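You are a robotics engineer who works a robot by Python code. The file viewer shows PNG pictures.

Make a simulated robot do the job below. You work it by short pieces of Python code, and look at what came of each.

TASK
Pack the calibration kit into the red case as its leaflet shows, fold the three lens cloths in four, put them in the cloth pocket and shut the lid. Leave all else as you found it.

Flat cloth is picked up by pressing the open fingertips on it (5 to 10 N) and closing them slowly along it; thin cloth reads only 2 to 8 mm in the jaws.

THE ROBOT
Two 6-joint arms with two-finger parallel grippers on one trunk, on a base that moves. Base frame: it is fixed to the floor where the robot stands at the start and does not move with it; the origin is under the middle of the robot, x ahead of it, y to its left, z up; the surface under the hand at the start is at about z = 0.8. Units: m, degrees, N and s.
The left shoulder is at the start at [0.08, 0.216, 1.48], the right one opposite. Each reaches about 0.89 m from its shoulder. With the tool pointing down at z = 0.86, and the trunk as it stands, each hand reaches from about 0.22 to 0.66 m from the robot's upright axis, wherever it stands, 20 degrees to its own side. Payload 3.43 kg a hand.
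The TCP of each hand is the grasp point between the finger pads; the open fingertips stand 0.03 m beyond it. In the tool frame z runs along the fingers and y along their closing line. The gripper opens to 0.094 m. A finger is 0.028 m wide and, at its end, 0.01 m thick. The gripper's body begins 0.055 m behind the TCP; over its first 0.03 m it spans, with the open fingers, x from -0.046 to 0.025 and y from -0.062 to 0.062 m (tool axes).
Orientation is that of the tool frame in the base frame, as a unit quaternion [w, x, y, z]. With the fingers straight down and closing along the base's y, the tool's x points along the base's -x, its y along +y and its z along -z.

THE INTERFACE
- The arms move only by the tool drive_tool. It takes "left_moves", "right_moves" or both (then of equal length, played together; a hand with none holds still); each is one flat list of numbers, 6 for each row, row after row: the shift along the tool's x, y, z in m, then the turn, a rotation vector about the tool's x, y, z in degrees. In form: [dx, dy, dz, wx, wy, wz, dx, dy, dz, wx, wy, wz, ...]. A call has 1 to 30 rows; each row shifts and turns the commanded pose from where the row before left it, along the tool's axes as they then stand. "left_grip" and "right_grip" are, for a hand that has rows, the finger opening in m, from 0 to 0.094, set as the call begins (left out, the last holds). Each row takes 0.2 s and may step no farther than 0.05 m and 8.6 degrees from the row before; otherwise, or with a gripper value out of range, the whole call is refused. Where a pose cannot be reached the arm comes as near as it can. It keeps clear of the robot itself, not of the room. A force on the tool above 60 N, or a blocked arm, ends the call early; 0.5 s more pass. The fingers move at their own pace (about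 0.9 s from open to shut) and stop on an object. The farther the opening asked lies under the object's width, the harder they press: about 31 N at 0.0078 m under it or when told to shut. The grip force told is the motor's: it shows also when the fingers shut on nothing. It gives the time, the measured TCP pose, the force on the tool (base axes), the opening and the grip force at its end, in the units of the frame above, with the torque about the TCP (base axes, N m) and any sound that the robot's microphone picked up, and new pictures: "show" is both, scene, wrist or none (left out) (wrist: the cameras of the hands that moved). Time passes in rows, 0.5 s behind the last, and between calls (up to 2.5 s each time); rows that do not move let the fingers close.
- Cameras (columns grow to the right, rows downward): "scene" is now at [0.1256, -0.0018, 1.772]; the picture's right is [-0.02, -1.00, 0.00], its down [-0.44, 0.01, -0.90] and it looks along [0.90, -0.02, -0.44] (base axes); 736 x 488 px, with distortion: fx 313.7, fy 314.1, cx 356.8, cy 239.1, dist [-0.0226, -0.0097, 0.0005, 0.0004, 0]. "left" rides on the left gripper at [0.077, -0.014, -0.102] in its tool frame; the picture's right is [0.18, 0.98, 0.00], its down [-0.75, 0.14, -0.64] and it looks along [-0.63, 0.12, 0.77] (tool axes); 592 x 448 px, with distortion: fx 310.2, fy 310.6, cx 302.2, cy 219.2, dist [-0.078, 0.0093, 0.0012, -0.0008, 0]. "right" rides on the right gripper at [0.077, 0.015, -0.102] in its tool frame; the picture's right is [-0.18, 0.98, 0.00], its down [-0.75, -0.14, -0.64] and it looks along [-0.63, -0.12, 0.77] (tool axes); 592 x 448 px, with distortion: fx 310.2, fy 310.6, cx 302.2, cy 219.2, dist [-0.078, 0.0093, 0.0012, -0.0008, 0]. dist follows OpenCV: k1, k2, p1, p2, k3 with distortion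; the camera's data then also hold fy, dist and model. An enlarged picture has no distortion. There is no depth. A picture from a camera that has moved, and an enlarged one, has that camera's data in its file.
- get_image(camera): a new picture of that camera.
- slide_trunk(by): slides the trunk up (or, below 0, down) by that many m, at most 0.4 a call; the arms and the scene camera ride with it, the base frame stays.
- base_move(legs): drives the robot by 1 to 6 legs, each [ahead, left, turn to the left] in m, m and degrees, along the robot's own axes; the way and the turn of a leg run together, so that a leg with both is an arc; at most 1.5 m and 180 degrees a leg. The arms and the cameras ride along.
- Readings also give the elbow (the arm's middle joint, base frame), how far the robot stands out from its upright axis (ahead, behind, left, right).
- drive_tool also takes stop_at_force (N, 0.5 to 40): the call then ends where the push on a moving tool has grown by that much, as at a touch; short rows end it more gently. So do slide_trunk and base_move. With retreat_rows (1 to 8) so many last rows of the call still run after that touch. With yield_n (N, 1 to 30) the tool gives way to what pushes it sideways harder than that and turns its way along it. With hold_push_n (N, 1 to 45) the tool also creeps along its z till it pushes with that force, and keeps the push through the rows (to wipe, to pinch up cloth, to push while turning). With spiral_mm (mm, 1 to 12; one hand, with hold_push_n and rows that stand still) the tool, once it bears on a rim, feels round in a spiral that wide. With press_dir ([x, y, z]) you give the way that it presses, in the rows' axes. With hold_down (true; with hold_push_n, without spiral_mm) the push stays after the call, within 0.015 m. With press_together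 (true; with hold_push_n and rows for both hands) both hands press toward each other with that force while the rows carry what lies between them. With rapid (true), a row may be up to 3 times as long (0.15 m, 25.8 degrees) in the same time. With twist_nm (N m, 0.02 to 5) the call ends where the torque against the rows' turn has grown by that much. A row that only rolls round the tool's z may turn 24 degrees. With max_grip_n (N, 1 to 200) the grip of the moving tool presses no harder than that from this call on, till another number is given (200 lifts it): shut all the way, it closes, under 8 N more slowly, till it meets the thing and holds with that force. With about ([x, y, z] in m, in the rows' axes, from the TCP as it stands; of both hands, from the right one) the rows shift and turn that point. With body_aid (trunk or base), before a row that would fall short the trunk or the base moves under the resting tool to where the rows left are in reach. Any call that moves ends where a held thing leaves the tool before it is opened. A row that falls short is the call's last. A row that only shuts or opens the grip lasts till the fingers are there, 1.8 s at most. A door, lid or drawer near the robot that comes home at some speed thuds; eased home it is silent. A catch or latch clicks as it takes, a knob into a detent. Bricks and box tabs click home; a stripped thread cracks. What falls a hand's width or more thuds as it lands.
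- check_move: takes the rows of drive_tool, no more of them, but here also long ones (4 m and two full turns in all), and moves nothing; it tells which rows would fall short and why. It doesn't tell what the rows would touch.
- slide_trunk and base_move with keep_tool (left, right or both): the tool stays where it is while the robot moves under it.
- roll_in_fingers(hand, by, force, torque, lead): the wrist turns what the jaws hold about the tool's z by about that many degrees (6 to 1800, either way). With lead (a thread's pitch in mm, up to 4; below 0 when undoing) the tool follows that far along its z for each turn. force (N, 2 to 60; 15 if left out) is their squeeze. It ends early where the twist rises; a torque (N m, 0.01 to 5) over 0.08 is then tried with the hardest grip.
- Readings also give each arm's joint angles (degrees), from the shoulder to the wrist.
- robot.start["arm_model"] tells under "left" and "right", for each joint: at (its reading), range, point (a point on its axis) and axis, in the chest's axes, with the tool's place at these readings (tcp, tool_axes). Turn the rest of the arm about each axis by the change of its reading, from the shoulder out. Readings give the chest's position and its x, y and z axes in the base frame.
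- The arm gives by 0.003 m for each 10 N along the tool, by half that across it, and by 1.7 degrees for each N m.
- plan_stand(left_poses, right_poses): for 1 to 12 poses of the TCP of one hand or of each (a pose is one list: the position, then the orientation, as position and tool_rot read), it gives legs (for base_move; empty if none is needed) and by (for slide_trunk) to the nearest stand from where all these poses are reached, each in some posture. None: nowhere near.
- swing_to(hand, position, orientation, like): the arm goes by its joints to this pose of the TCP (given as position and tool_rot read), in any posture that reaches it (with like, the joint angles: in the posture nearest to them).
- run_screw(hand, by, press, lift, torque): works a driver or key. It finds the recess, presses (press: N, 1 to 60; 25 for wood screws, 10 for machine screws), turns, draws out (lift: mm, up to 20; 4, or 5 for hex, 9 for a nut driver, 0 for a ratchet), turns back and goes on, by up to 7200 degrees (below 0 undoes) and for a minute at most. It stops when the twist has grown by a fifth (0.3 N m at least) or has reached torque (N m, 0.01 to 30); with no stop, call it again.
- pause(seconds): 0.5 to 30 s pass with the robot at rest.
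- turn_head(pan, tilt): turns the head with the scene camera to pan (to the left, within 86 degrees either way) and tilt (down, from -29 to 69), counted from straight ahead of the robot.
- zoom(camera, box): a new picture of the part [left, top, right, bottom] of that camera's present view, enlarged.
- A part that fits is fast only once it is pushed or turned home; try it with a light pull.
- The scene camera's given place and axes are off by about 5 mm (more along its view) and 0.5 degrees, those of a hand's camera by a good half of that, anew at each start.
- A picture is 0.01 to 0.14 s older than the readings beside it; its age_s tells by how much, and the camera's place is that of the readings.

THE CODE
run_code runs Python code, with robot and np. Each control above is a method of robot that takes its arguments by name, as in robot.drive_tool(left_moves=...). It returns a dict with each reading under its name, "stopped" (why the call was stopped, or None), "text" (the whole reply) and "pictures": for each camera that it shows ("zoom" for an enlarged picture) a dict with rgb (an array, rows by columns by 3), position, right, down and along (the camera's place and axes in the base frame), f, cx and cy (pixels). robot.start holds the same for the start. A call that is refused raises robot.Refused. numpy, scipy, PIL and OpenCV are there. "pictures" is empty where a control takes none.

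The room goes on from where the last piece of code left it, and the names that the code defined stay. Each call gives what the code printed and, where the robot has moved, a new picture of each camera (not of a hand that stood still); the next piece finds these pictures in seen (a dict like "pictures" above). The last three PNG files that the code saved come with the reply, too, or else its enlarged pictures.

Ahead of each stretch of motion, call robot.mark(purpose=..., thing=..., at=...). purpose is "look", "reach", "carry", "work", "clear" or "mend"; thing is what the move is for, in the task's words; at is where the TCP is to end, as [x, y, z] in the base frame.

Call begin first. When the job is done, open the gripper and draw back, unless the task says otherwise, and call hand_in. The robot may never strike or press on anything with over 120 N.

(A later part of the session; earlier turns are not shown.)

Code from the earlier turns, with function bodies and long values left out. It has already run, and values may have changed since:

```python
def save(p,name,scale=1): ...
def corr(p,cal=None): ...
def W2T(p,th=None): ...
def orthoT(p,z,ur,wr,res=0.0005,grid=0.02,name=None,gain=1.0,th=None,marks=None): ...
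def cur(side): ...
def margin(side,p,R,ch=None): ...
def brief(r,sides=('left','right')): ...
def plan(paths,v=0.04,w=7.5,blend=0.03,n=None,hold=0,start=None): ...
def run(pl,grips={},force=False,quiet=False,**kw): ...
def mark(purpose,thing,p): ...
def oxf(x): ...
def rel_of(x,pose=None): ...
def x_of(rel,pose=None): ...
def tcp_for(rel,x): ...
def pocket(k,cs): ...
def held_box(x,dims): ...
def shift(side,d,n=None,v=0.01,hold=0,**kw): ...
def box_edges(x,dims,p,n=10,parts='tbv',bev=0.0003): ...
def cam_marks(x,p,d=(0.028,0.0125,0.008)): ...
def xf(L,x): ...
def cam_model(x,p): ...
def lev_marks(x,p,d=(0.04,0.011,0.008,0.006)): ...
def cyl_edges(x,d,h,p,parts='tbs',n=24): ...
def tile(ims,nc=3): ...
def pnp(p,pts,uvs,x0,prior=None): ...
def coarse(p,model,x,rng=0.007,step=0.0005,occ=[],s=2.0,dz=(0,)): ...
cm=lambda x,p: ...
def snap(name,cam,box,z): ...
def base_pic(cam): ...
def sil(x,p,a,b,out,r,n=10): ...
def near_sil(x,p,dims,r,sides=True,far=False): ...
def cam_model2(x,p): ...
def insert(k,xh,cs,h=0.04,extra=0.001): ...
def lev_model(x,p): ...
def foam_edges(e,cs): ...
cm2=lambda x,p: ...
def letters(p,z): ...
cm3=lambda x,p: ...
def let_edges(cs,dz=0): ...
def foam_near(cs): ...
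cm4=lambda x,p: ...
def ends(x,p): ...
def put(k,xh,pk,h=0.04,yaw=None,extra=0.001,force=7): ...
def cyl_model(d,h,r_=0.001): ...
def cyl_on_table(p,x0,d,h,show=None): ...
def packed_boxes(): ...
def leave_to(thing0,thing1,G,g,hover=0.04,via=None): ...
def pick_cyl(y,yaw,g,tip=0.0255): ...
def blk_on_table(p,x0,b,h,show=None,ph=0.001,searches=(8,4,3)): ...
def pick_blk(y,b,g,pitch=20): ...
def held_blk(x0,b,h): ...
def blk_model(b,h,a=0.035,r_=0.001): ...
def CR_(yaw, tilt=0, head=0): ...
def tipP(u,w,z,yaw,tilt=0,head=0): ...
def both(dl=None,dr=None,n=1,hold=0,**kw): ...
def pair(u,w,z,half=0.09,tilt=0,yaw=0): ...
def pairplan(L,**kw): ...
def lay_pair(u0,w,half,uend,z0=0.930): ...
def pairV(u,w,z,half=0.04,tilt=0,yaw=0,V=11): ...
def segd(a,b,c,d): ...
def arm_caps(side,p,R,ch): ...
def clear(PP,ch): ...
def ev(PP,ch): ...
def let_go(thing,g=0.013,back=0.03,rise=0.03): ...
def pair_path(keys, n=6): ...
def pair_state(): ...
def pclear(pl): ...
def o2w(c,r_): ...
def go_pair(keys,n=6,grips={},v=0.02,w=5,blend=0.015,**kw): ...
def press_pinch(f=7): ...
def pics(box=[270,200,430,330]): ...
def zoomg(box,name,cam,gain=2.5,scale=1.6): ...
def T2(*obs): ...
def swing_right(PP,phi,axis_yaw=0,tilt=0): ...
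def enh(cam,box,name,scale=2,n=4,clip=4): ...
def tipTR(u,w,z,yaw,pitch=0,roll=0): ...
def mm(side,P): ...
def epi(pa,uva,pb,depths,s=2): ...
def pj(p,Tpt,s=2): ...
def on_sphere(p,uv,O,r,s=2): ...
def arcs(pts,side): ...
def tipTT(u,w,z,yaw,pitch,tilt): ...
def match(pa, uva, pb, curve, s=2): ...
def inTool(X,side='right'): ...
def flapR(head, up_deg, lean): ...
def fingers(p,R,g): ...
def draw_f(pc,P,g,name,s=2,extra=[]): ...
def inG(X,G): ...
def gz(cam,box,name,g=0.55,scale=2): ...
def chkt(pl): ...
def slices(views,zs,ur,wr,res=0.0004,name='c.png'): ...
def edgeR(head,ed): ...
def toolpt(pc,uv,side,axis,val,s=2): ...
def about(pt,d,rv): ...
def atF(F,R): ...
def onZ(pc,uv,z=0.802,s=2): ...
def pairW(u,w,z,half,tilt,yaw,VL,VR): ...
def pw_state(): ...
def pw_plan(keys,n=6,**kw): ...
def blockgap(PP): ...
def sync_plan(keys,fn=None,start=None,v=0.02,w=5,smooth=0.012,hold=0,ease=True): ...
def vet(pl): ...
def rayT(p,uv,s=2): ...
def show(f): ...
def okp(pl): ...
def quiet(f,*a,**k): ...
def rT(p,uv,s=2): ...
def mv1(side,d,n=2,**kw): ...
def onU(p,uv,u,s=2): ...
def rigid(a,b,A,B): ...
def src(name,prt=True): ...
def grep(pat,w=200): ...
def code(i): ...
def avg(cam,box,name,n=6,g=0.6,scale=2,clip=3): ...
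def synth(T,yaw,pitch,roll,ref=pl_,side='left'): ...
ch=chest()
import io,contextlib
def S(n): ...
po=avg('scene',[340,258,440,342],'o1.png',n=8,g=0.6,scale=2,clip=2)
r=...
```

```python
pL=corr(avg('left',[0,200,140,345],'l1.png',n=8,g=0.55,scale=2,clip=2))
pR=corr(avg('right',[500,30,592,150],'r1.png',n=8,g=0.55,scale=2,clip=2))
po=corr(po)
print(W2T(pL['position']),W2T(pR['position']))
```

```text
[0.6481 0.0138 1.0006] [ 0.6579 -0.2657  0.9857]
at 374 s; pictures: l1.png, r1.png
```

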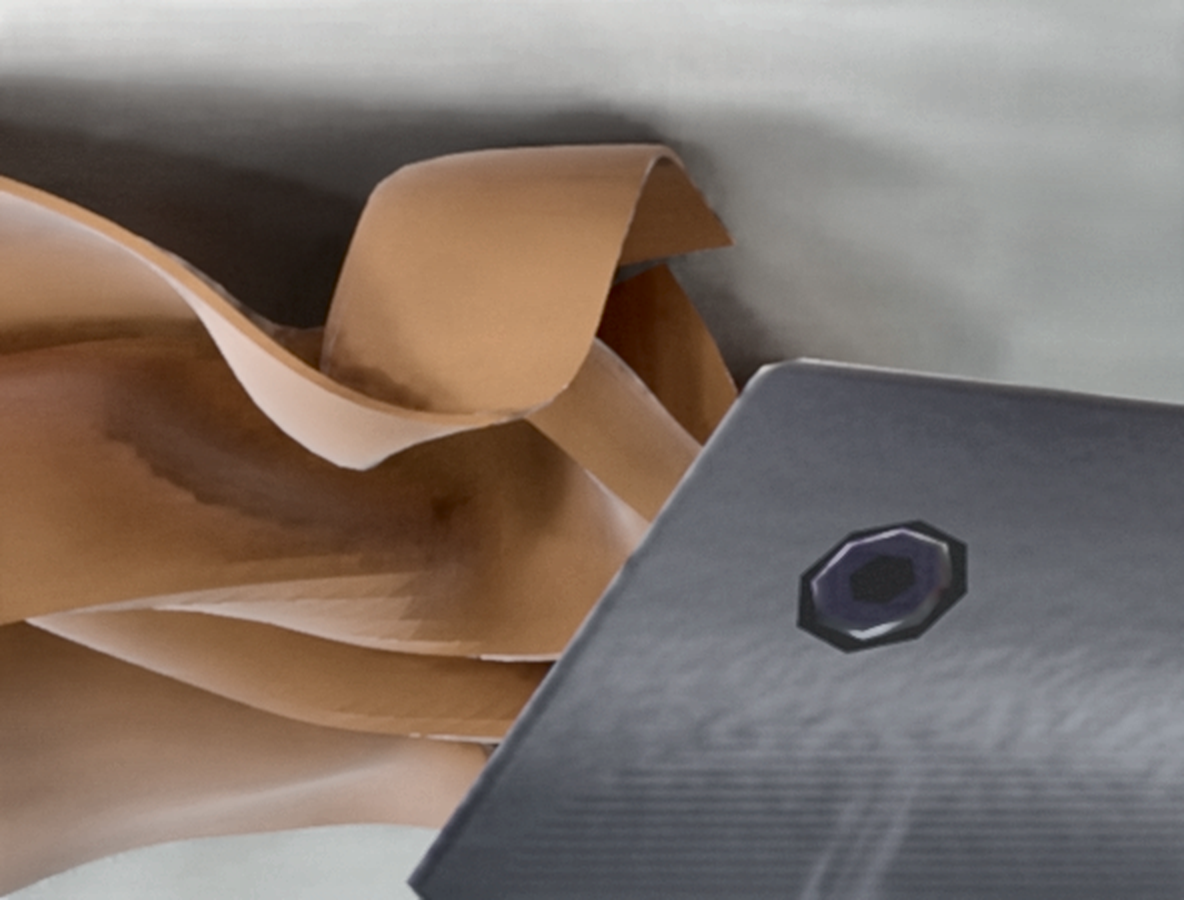

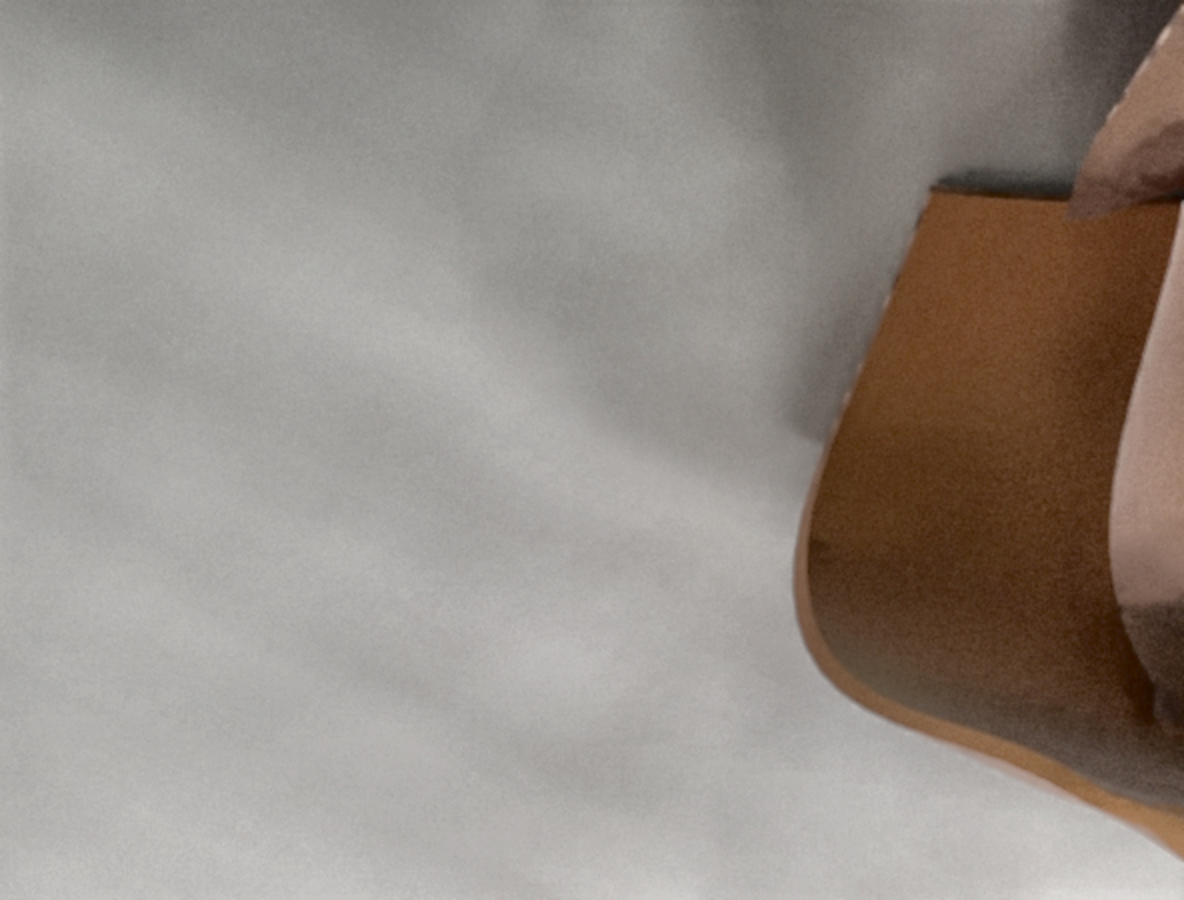

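```python
for uv in [(932,188),(835,440),(1070,200),(1180,200),(1150,330)]: print(uv,onZ(pR,uv,0.802))
print('A',onZ(po,(395,886),0.802),'D',T2((pL,(733,244),2),(po,(600,189),2)))
print('curl top',T2((pL,(660,150),2),(po,(535,182),2)))
A0=(0.454,-0.143);C0=(0.612,-0.257)
pl=plan({'left':[tipP(0.58,-0.10,0.895,-90,10),tipP(0.47,-0.14,0.86,-90,0),tipP(*A0,0.815,-90,0)],
         'right':[tipP(0.66,-0.245,0.87,90,10),tipP(0.615,-0.262,0.845,90,0),tipP(*C0,0.815,90,0)]},v=0.03,w=5)
vet(pl)
```

```text
(932, 188) [ 0.613  -0.1792  0.802 ]
(835, 440) [ 0.6102 -0.1613  0.802 ]
(1070, 200) [ 0.6054 -0.1787  0.802 ]
(1180, 200) [ 0.5998 -0.1789  0.802 ]
(1150, 330) [ 0.5969 -0.1704  0.802 ]
A [ 0.4347 -0.1234  0.802 ] D (array([ 0.6114, -0.1775,  0.8016]), array([0.7, 0.7]))
curl top (array([ 0.6101, -0.1591,  0.8046]), array([3.1, 3.1]))
arm clearance 0.043 wr-wr row 0
left 11 rows; min margin 16.9 at 7 [-44.  -4.   0. 104.  -2. -98. -47.] max stretch 0.520 end [-50.  -6.   0.  96.  -0. -90. -40.]
right 11 rows; min margin 22.2 at 8 [-12.   3.   0.  92.  -0. -93. -78.] max stretch 0.546 end [-12.   3.   0.  87.   0. -90. -78.]
every row is in reach
block gap 28
at 374 s; pictures: scene
```

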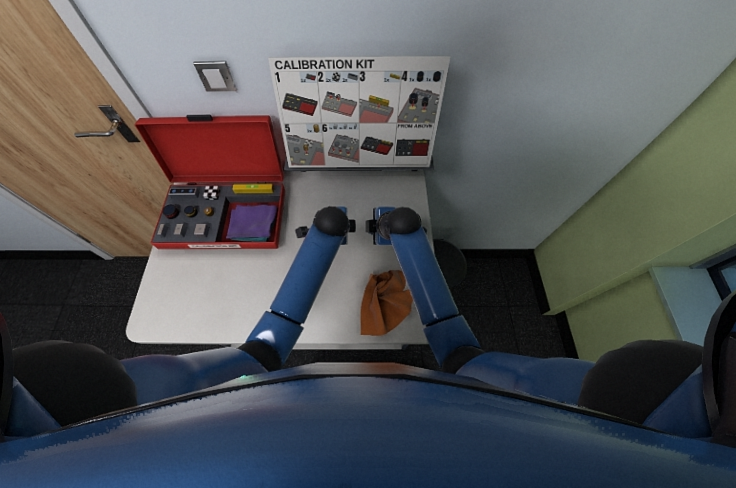

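```python
pl=plan({'left':[tipP(0.665,-0.15,0.86,-90,10),tipP(0.634,-0.177,0.83,-90,0)],
         'right':[tipP(0.65,-0.27,0.885,90,12),tipP(0.565,-0.288,0.85,90,0)]},v=0.025,w=5)
vet(pl)
for yl,yr in[(-90,90),(-45,45),(-15,15),(0,0)]:
    print(yl,margin('left',*tipP(0.69,-0.06,0.8015,yl),ch),margin('right',*tipP(0.465,-0.285,0.8015,yr),ch))
print(robot.start['arm_model']['left'])
```

```text
arm clearance 0.035 wr-wr row 7
left 10 rows; min margin 28.6 at 9 [-36.  20.   0.  66.  -0. -86. -54.] max stretch 0.610 end [-36.  20.   0.  66.  -0. -86. -54.]
right 10 rows; min margin 18.5 at 9 [ -8.  -6.   0. 102.   0. -97. -82.] max stretch 0.517 end [ -8.  -6.   0. 102.   0. -97. -82.]
every row is in reach
block gap 25
-90 (np.float64(33.970103760281035), np.float64(0.6248742581263902), array([-19.7339,  20.4251,   0.    ,  60.5807,  -0.1022, -81.0299, -70.252 ])) (np.float64(29.359360199916367), np.float64(0.4690490895763645), array([-12.4607, -20.4917,   0.    , 106.1658,   0.0985, -85.6406, -77.5446]))
-45 (np.float64(33.970103760281035), np.float64(0.6248742581263902), array([-19.7339,  20.4251,   0.    ,  60.5807,  -0.1022, -81.0299, -25.252 ])) (np.float64(29.359360199916367), np.float64(0.4690490895763645), array([-12.4607, -20.4917,   0.    , 106.1658,   0.0985, -85.6406, -32.5446]))
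-15 (np.float64(33.970103760281035), np.float64(0.6248742581263902), array([-19.7339,  20.4251,   0.    ,  60.5807,  -0.1022, -81.0299,   4.748 ])) (np.float64(29.359360199916367), np.float64(0.4690490895763645), array([-12.4607, -20.4917,   0.    , 106.1658,   0.0985, -85.6406,  -2.5446]))
0 (np.float64(33.970103760281035), np.float64(0.6248742581263902), array([-19.7339,  20.4251,   0.    ,  60.5807,  -0.1022, -81.0299,  19.748 ])) (np.float64(29.359360199916367), np.float64(0.4690490895763645), array([-12.4607, -20.4917,   0.    , 106.1658,   0.0985, -85.6406,  12.4554]))
{'at': [7.1, 26.33, 0.0, 88.12, 0.0, -114.48, -7.1], 'range': [[-107.0, 107.0], [-66.0, 124.0], [0.0, 0.0], [2.0, 147.0], [-164.0, 164.0], [-115.0, 115.0], [-172.0, 172.0]], 'point': [[0.0795, 0.2156, 0.1021], [0.0796, 0.2156, 0.0002], [0.1275, 0.2216, -0.0972], [0.2721, 0.2396, -0.3081], [0.3791, 0.2529, -0.2998], [0.5741, 0.2772, -0.2103], [0.5741, 0.2772, -0.2803]], 'axis': [[-0.0003, 0.0, 1.0], [0.1237, -0.9923, 0.0], [0.0, 0.0, 0.0], [0.1237, -0.9923, 0.0], [-0.9033, -0.1126, -0.414], [0.1237, -0.9923, 0.0], [0.0003, 0.0001, 1.0]], 'slides': [False, False, False, False, False, False, False], 'tcp': [0.5741, 0.2772, -0.4153], 'tool_axes': [[-1.0, -0.0001, 0.0003], [-0.0001, 1.0, -0.0001], [-0.0003, -0.0001, -1.0]]}
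at 374 s; pictures: scene
```

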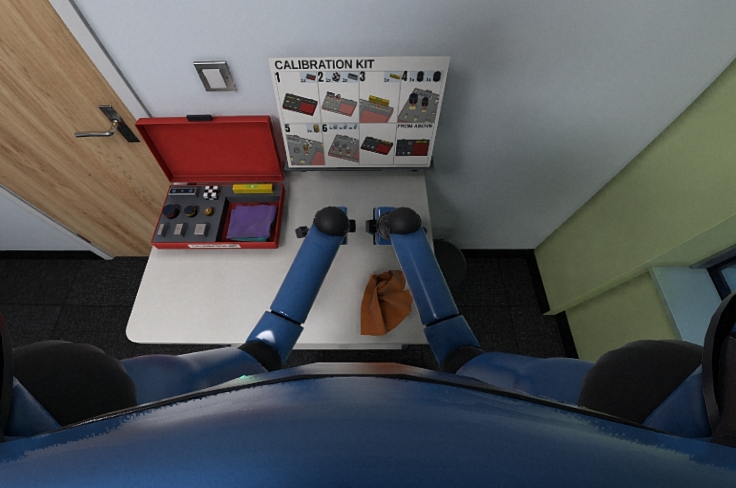

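```python
pl=plan({'left':[tipP(0.668,-0.148,0.86,-90,10),tipP(0.634,-0.177,0.826,-90,0)],
         'right':[tipP(0.65,-0.275,0.885,90,12),tipP(0.562,-0.292,0.845,90,0)]},v=0.025,w=5)
ok,t=okp(pl);print(t)
if ok:
    mark('reach','orange lens cloth',tipP(0.606,-0.177,0.8015,-90)[0])
    r=run(pl,grips={'left':0.0,'right':0.0},max_grip_n=25)
    pL=corr(avg('left',[130,60,430,290],'l1.png',n=4,g=0.55,clip=2))
    pR=corr(avg('right',[170,40,470,270],'r1.png',n=4,g=0.55,clip=2))
```

```text
every row is in reach
left 10 rows; min margin 29.3 at 8 [-35.  19.   0.  67.  -1. -86. -55.] max stretch 0.613 end [-36.  20.   0.  65.  -0. -86. -54.]
right 10 rows; min margin 19.4 at 9 [ -7.  -6.   0. 102.   0. -96. -83.] max stretch 0.517 end [ -7.  -6.   0. 102.   0. -96. -83.]
t 376.2 stopped: None
left T [ 0.6337 -0.1788  0.8568] yaw -90.0 pitch -0.1 roll 0.1 F [-0.3, -1.9, 1.0] Tq [0.36, 0.01, 0.0] w 0.0 gf 2.1 q [-35.6, 20.1, 0.0, 65.8, -0.1, -85.9, -54.3]
right T [ 0.5613 -0.2942  0.8752] yaw 90.0 pitch 0.1 roll -0.2 F [1.1, -0.9, -1.1] Tq [0.19, 0.22, 0.06] w 0.0 gf 11.3 q [-7.3, -6.6, 0.0, 102.4, 0.1, -95.6, -82.6]
base [0.131, -0.1553, -14.9] chest [0.1327, -0.1584, 1.4494] out [0.52, 0.38, 0.35, 0.35]
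  > left joints allow a turn about the tool's z of: [110.0, -220.0]
  > right joints allow a turn about the tool's z of: [250.0, -90.0]
at 376 s; pictures: scene, right, left, l1.png, r1.png
```

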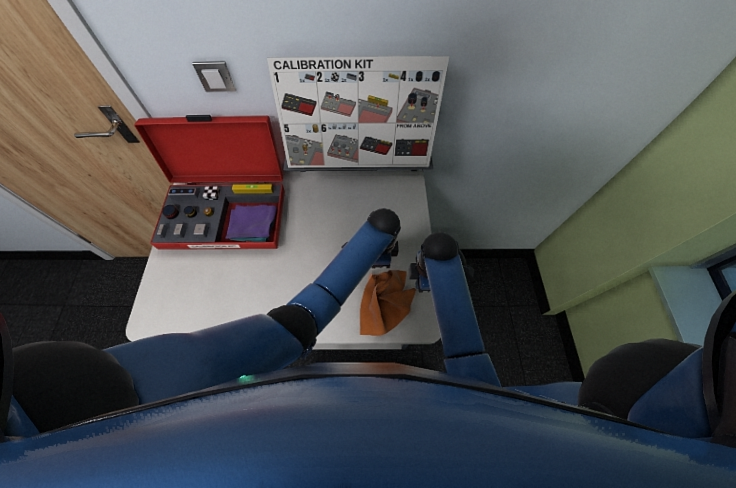

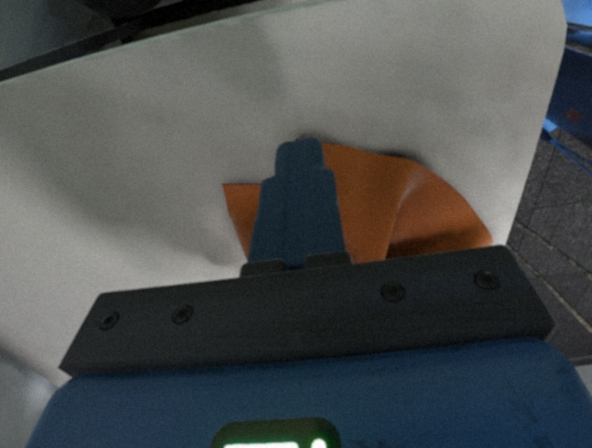

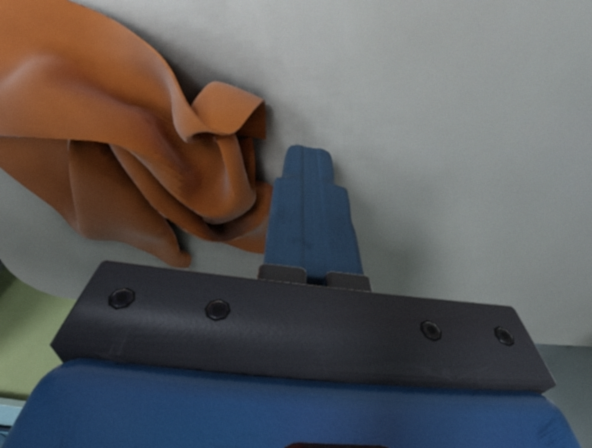

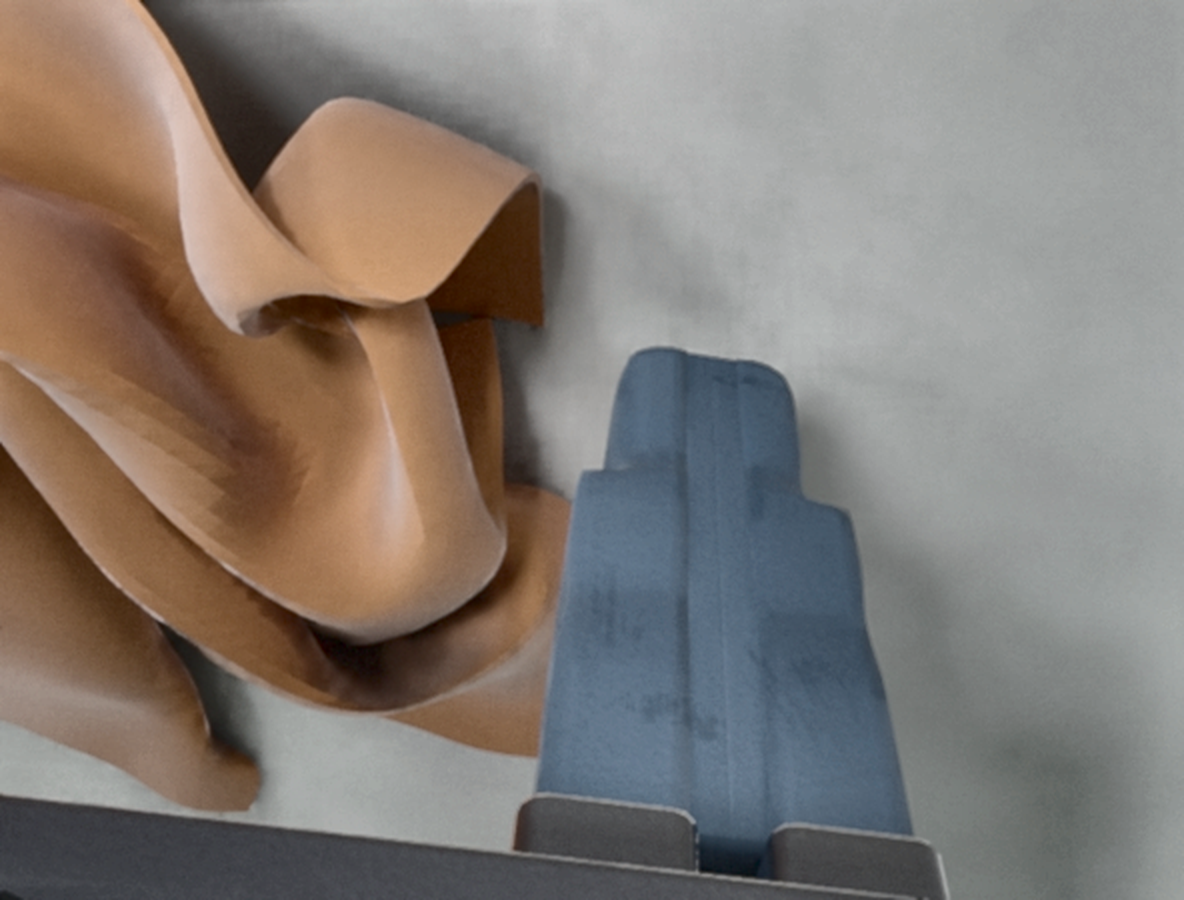

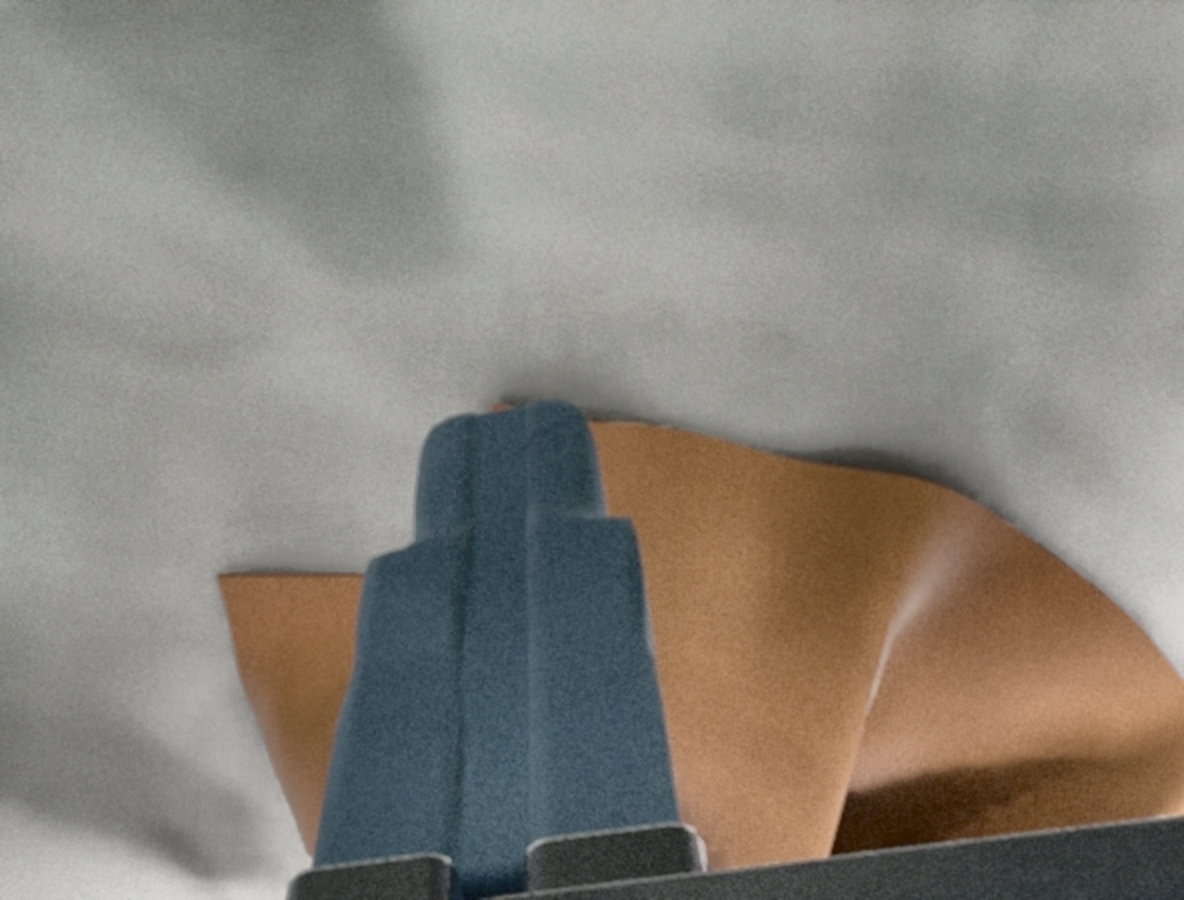

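```python
ps=corr(avg('scene',[350,258,425,312],'o1.png',n=8,g=0.55,clip=2))
for n,uv in [('Dtip',(542,325)),('Dedge far',(541,185)),('DC',(435,312)),('other',(492,320)),('other2',(503,500))]: print(n,onZ(pL,uv,0.802),onZ(pL,uv,0.815))
for n,uv in [('B',(493,405)),('AB1',(670,425)),('AB2',(800,460)),('C',(220,575)),('CB',(360,573)),('CD',(310,850))]: print(n,onZ(pR,uv,0.802),onZ(pR,uv,0.807))
print(W2T(pL['position']),W2T(pR['position']))
```

```text
Dtip [ 0.6117 -0.1764  0.802 ] [ 0.6122 -0.1701  0.815 ]
Dedge far [ 0.6095 -0.1568  0.802 ] [ 0.6102 -0.1521  0.815 ]
DC [ 0.5966 -0.1771  0.802 ] [ 0.5984 -0.1708  0.815 ]
other [ 0.6046 -0.1769  0.802 ] [ 0.6057 -0.1706  0.815 ]
other2 [ 0.6088 -0.207   0.802 ] [ 0.6095 -0.1982  0.815 ]
B [ 0.5675 -0.2889  0.802 ] [ 0.5669 -0.2913  0.807 ]
AB1 [ 0.5396 -0.2803  0.802 ] [ 0.5398 -0.2829  0.807 ]
AB2 [ 0.5188 -0.27    0.802 ] [ 0.5196 -0.2729  0.807 ]
C [ 0.6227 -0.2652  0.802 ] [ 0.6205 -0.2683  0.807 ]
CB [ 0.5976 -0.2612  0.802 ] [ 0.5961 -0.2643  0.807 ]
CD [ 0.6283 -0.1919  0.802 ] [ 0.626 -0.197  0.807]
[ 0.6175 -0.1011  0.9571] [ 0.5469 -0.3714  0.9771]
at 376 s; pictures: o1.png
```

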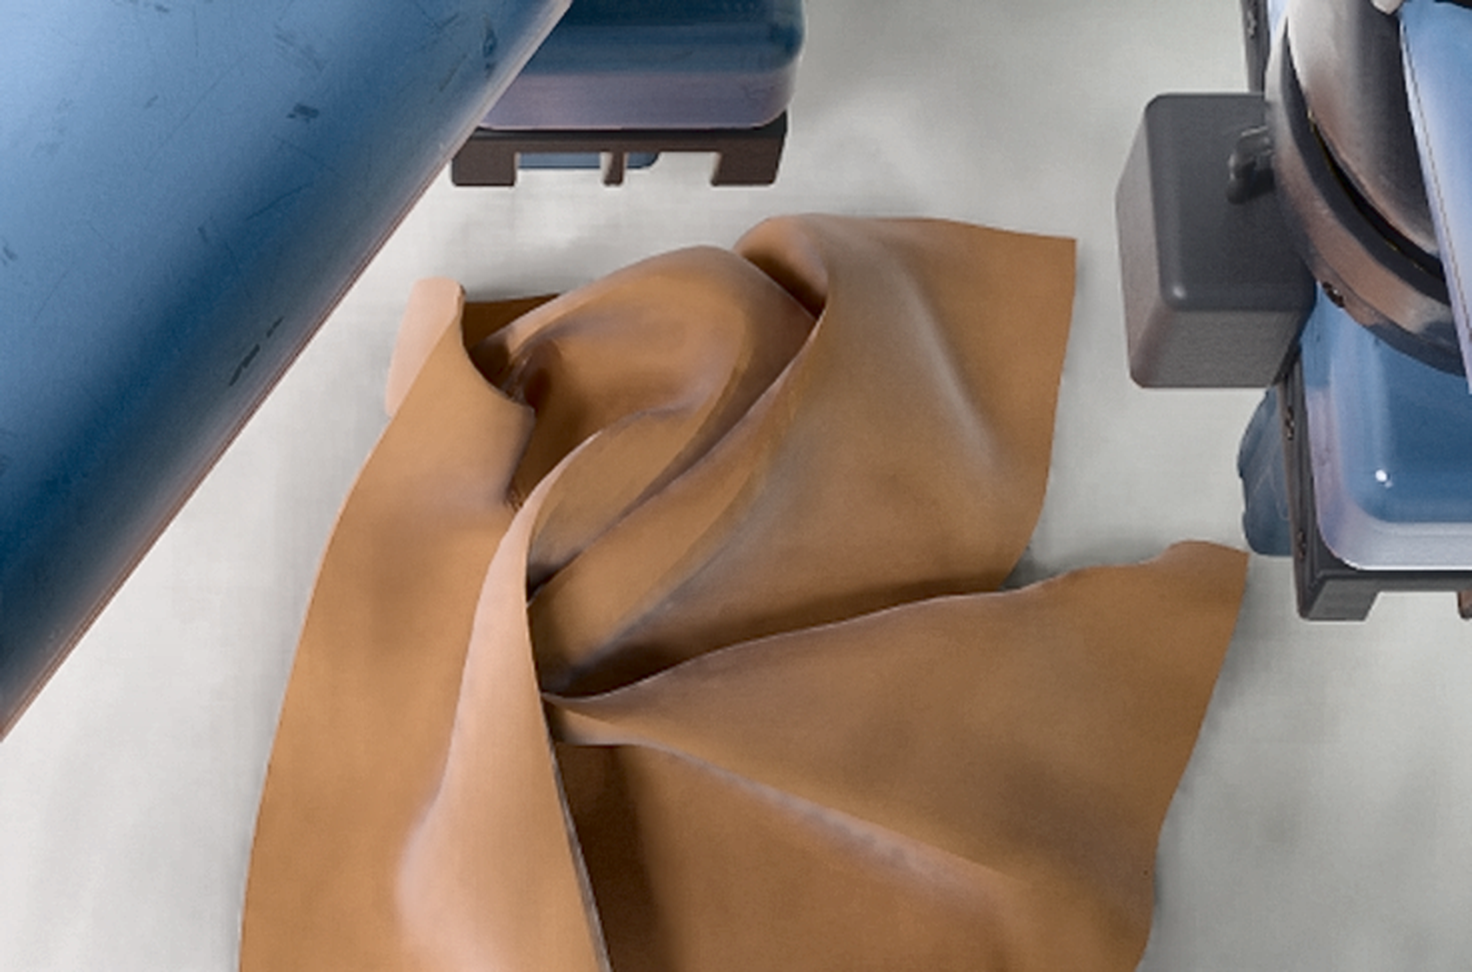

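```python
pl=plan({'left':[tipP(0.628,-0.176,0.8048,-90),tipP(0.608,-0.176,0.8048,-90)],
         'right':[tipP(0.546,-0.280,0.825,90),tipP(0.546,-0.280,0.806,90)]},v=0.009,w=5,blend=0.008)
vet(pl)
ok,t=okp(pl)
if ok:
    r=run(pl)
    pL=corr(avg('left',[170,60,400,235],'l1.png',n=4,g=0.55,clip=2))
    pR=corr(avg('right',[190,60,420,235],'r1.png',n=4,g=0.55,clip=2))
```

```text
arm clearance 0.029 wr-wr row 6
left 7 rows; min margin 29.8 at 0 [-36.  20.   0.  65.  -0. -85. -54.] max stretch 0.619 end [-37.  17.   0.  67.  -0. -83. -53.]
right 7 rows; min margin 20.0 at 0 [ -8.  -7.   0. 102.   0. -95. -82.] max stretch 0.508 end [-10.  -8.   0.  97.  -0. -89. -80.]
every row is in reach
block gap 24
left 7 rows; min margin 29.8 at 0 [-36.  20.   0.  65.  -0. -85. -54.] max stretch 0.619 end [-37.  17.   0.  67.  -0. -83. -53.]
right 7 rows; min margin 20.0 at 0 [ -8.  -7.   0. 102.   0. -95. -82.] max stretch 0.508 end [-10.  -8.   0.  97.  -0. -89. -80.]
t 377.9 stopped: None
left T [ 0.608  -0.176   0.8341] yaw -89.9 pitch 0.4 roll 0.1 F [1.5, -0.2, -0.6] Tq [0.03, 0.3, 0.0] w 0.0 gf 2.3 q [-37.0, 16.5, 0.0, 66.8, 0.3, -83.1, -52.9]
right T [ 0.5462 -0.2801  0.8354] yaw 90.0 pitch 0.1 roll 0.3 F [0.5, -0.7, 0.6] Tq [0.05, 0.2, 0.04] w 0.0 gf 11.1 q [-10.3, -7.9, 0.0, 96.5, 0.2, -88.9, -79.7]
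base [0.131, -0.1553, -14.9] chest [0.1328, -0.1584, 1.4494] out [0.49, 0.38, 0.35, 0.35]
  > left joints allow a turn about the tool's z of: [120.0, -220.0]
  > right joints allow a turn about the tool's z of: [250.0, -90.0]
at 378 s; pictures: scene, right, left, l1.png, r1.png
```

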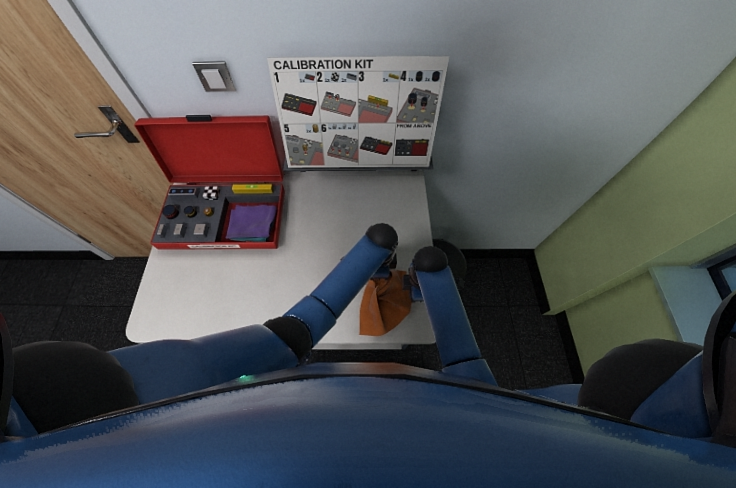

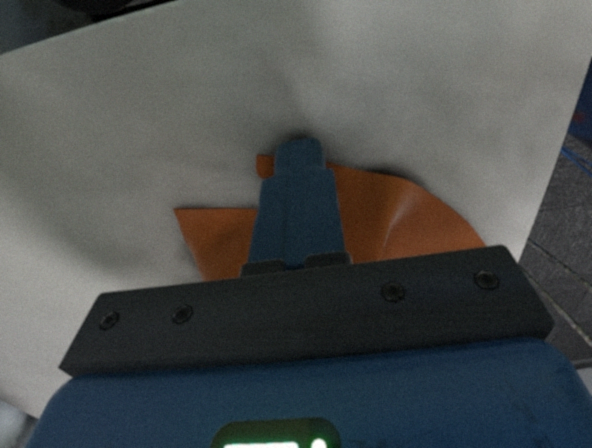

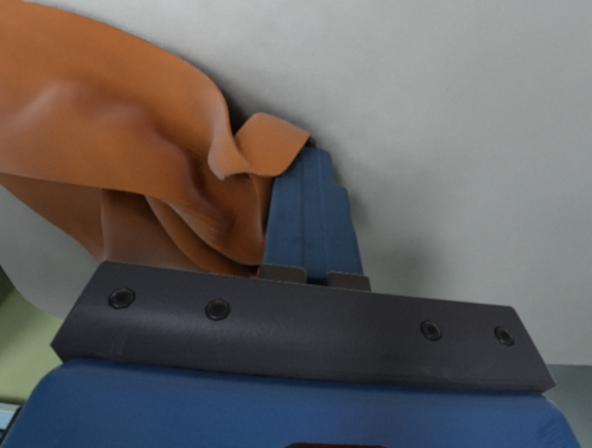

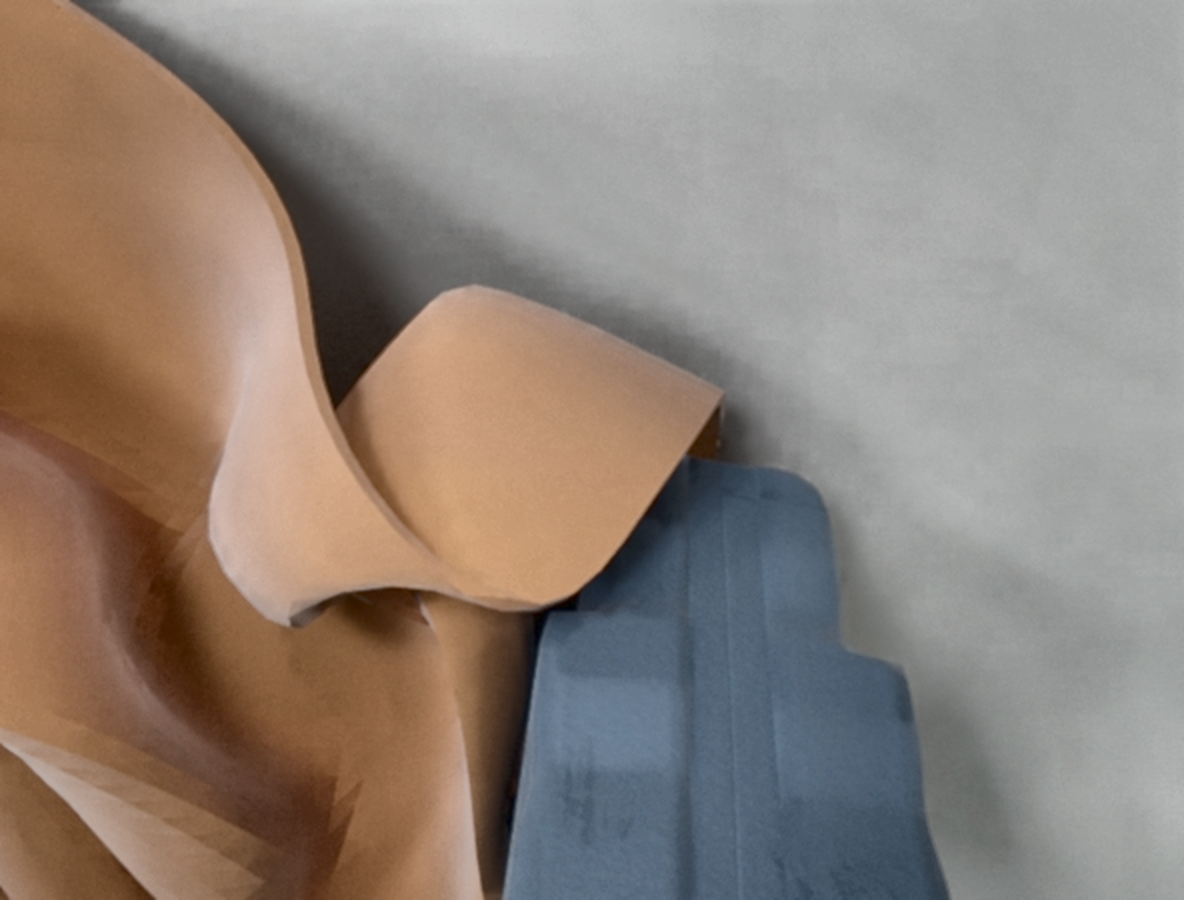

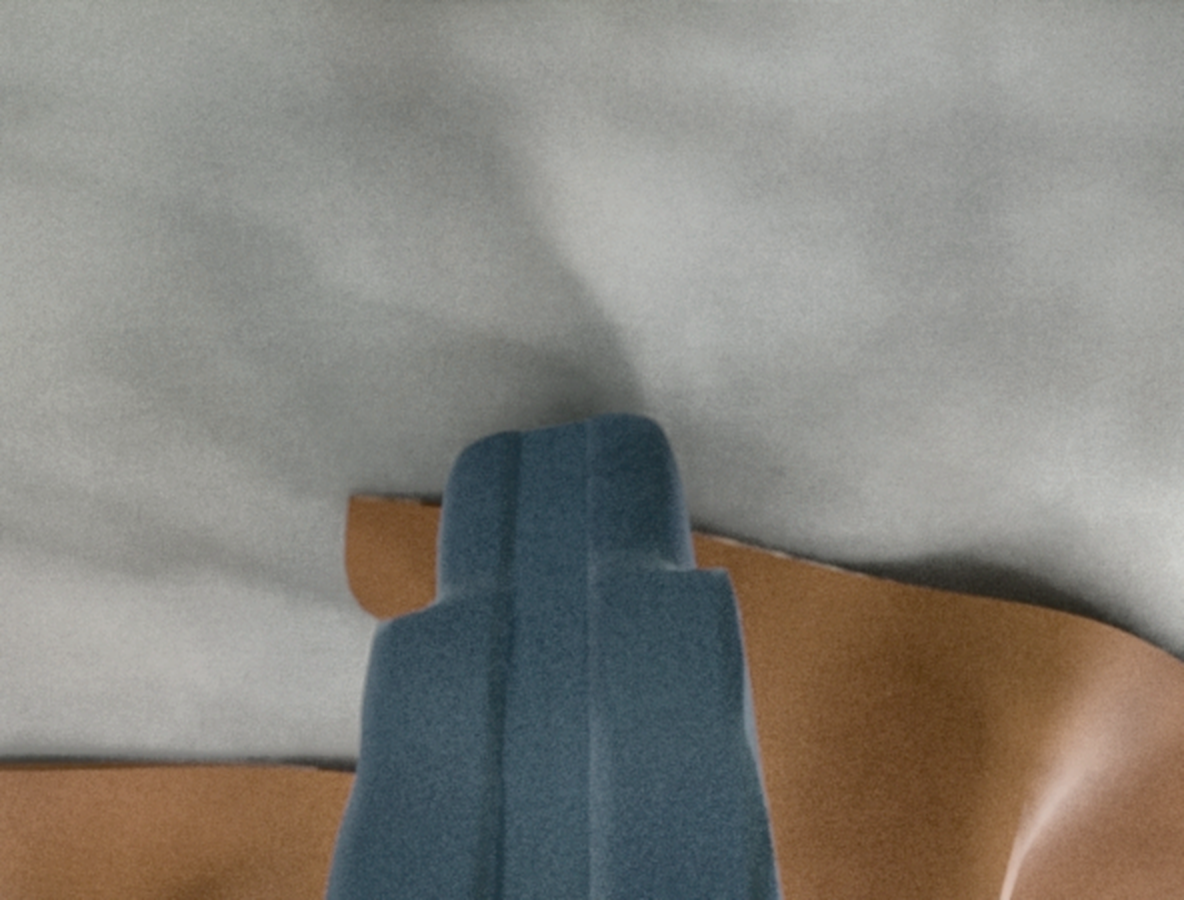

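```python
mark('work','orange lens cloth',tipP(0.712,-0.052,0.8015,-5)[0])
r=both([0,0,0],[0,0,0],n=3,hold_push_n=4); brief(r)
def tipz(s): p,R=cur(s); return W2T(p+0.03*R[:,2])
zl,zr=tipz('left')[2],tipz('right')[2]; print(zl,zr)
pl=plan({'left':[tipP(0.645,-0.166,zl,-70),tipP(0.672,-0.135,zl,-48)],
         'right':[tipP(0.532,-0.284,zr,76),tipP(0.515,-0.286,zr,60)]},v=0.012,w=6,blend=0.02)
ok,t=okp(pl);print(t)
if ok:
    r=run(pl,hold_push_n=4)
    ps=corr(avg('scene',[330,235,445,345],'o1.png',n=4,g=0.55,clip=2))
```

```text
t 378.9 stopped: None
left T [ 0.6085 -0.1763  0.8315] yaw -89.9 pitch 0.4 roll 0.1 F [0.6, -0.3, 4.6] Tq [0.24, 0.2, -0.06] w 0.0 gf 2.4 q [-37.0, 16.8, 0.0, 65.9, 0.3, -82.4, -52.9]
right T [ 0.546  -0.2802  0.8332] yaw 90.0 pitch 0.1 roll 0.3 F [0.6, -0.6, 0.5] Tq [0.05, 0.26, 0.09] w 0.0 gf 11.4 q [-10.3, -7.8, 0.0, 95.9, 0.2, -88.4, -79.8]
base [0.131, -0.1553, -14.9] chest [0.1322, -0.158, 1.4495] out [0.49, 0.38, 0.35, 0.35]
  > left joints allow a turn about the tool's z of: [120.0, -220.0]
  > right joints allow a turn about the tool's z of: [250.0, -90.0]
0.8015007795338387 0.8032006003758352
every row is in reach
left 8 rows; min margin 33.0 at 0 [-36.  18.   0.  65.   0. -82. -50.] max stretch 0.636 end [-29.  23.   0.  56.   0. -79. -19.]
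right 8 rows; min margin 26.6 at 0 [-10.  -8.   0.  96.   0. -88. -77.] max stretch 0.510 end [-10. -13.   0. 100.   0. -88. -50.]
t 380.9 stopped: None
left T [ 0.6723 -0.1356  0.8314] yaw -48.2 pitch 0.0 roll -0.3 F [0.8, -0.5, 4.2] Tq [-0.03, 0.39, 0.01] w 0.0 gf 2.0 q [-28.6, 23.5, 0.0, 55.7, 0.3, -79.4, -19.6]
right T [ 0.5161 -0.2854  0.8318] yaw 60.0 pitch -0.0 roll -0.4 F [3.3, 0.3, 3.9] Tq [0.11, 0.4, -0.01] w 0.0 gf 11.4 q [-10.6, -12.8, 0.0, 100.3, -0.3, -87.2, -49.4]
base [0.131, -0.1553, -14.9] chest [0.1324, -0.158, 1.4495] out [0.56, 0.38, 0.35, 0.35]
  > left joints allow a turn about the tool's z of: [150.0, -190.0]
  > right joints allow a turn about the tool's z of: [220.0, -120.0]
at 381 s; pictures: scene, right, left, o1.png
```

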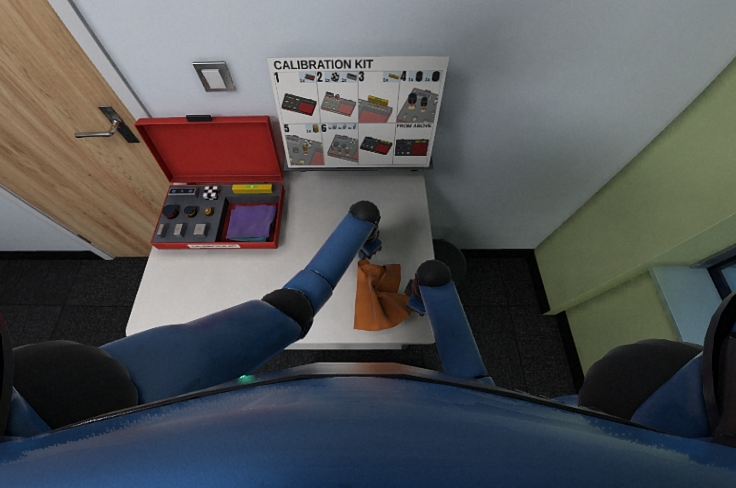

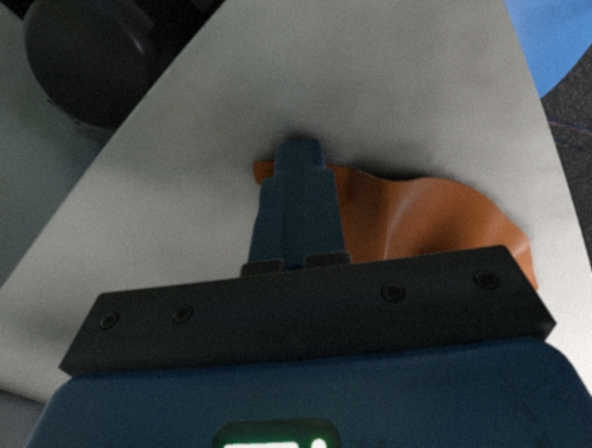

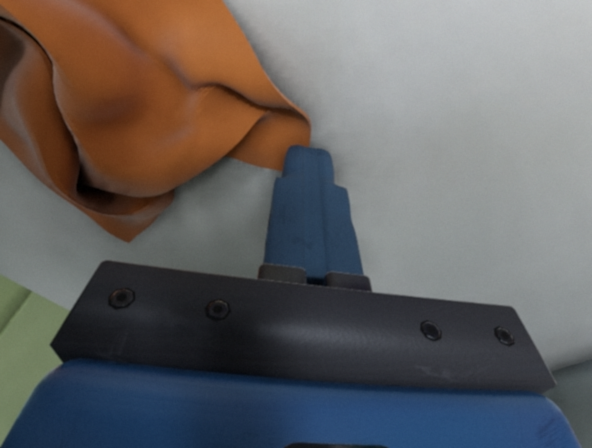

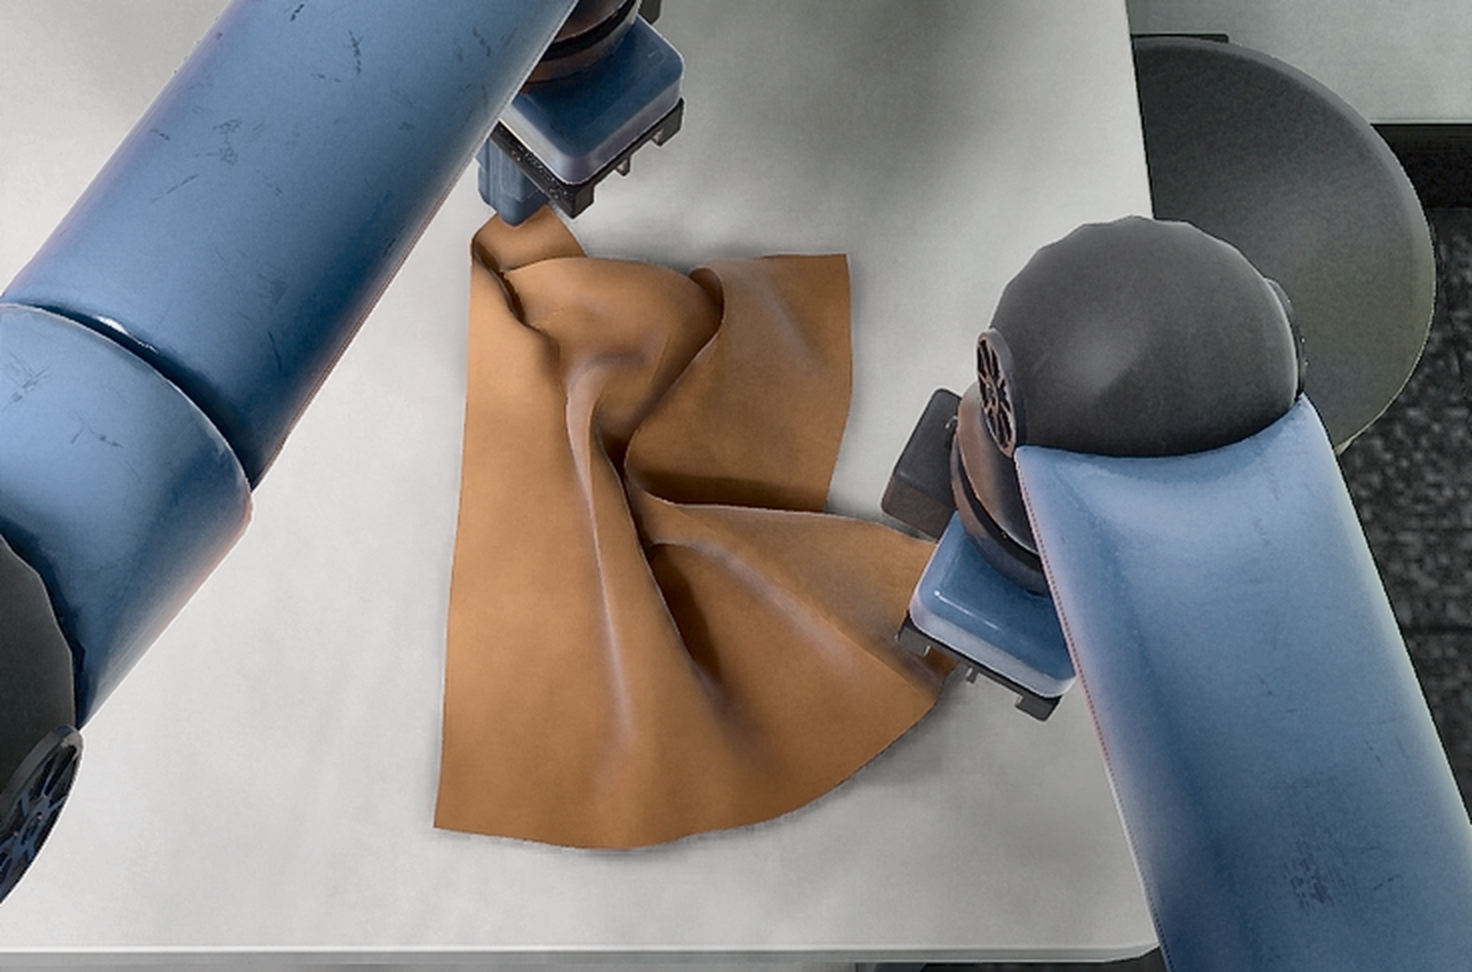

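```python
zl,zr=tipz('left')[2],tipz('right')[2]
pl=plan({'left':[tipP(0.697,-0.095,zl,-22),tipP(0.711,-0.054,zl,0)],
         'right':[tipP(0.492,-0.282,zr,40),tipP(0.469,-0.272,zr,20)]},v=0.013,w=6.5,blend=0.02)
ok,t=okp(pl);print(t)
if ok:
    r=run(pl,hold_push_n=4)
    ps=corr(avg('scene',[315,225,450,350],'o1.png',n=4,g=0.55,clip=2))
```

```text
every row is in reach
left 9 rows; min margin 35.8 at 0 [-28.  24.   0.  55.   0. -79. -17.] max stretch 0.639 end [-18.  24.   0.  55.  -0. -79.  18.]
right 9 rows; min margin 27.9 at 0 [-11. -13.   0. 101.  -0. -87. -46.] max stretch 0.493 end [-16. -19.   0. 105.   0. -86.  -4.]
t 383.4 stopped: None
left T [ 0.7102 -0.0539  0.8314] yaw -0.3 pitch -0.1 roll -0.1 F [-0.5, -1.4, 4.0] Tq [0.11, 0.07, -0.15] w 0.0 gf 2.0 q [-17.9, 24.0, 0.0, 55.0, 0.2, -79.0, 17.8]
right T [ 0.4682 -0.2723  0.8318] yaw 19.7 pitch -0.0 roll -0.1 F [1.7, -1.2, 1.4] Tq [0.24, 0.06, -0.01] w 0.0 gf 11.1 q [-16.0, -19.5, 0.0, 105.6, -0.1, -86.1, -3.7]
base [0.131, -0.1553, -14.9] chest [0.1323, -0.1584, 1.4494] out [0.59, 0.38, 0.35, 0.35]
  > left joints allow a turn about the tool's z of: [190.0, -150.0]
  > right joints allow a turn about the tool's z of: [170.0, -160.0]
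at 383 s; pictures: scene, right, left, o1.png
```

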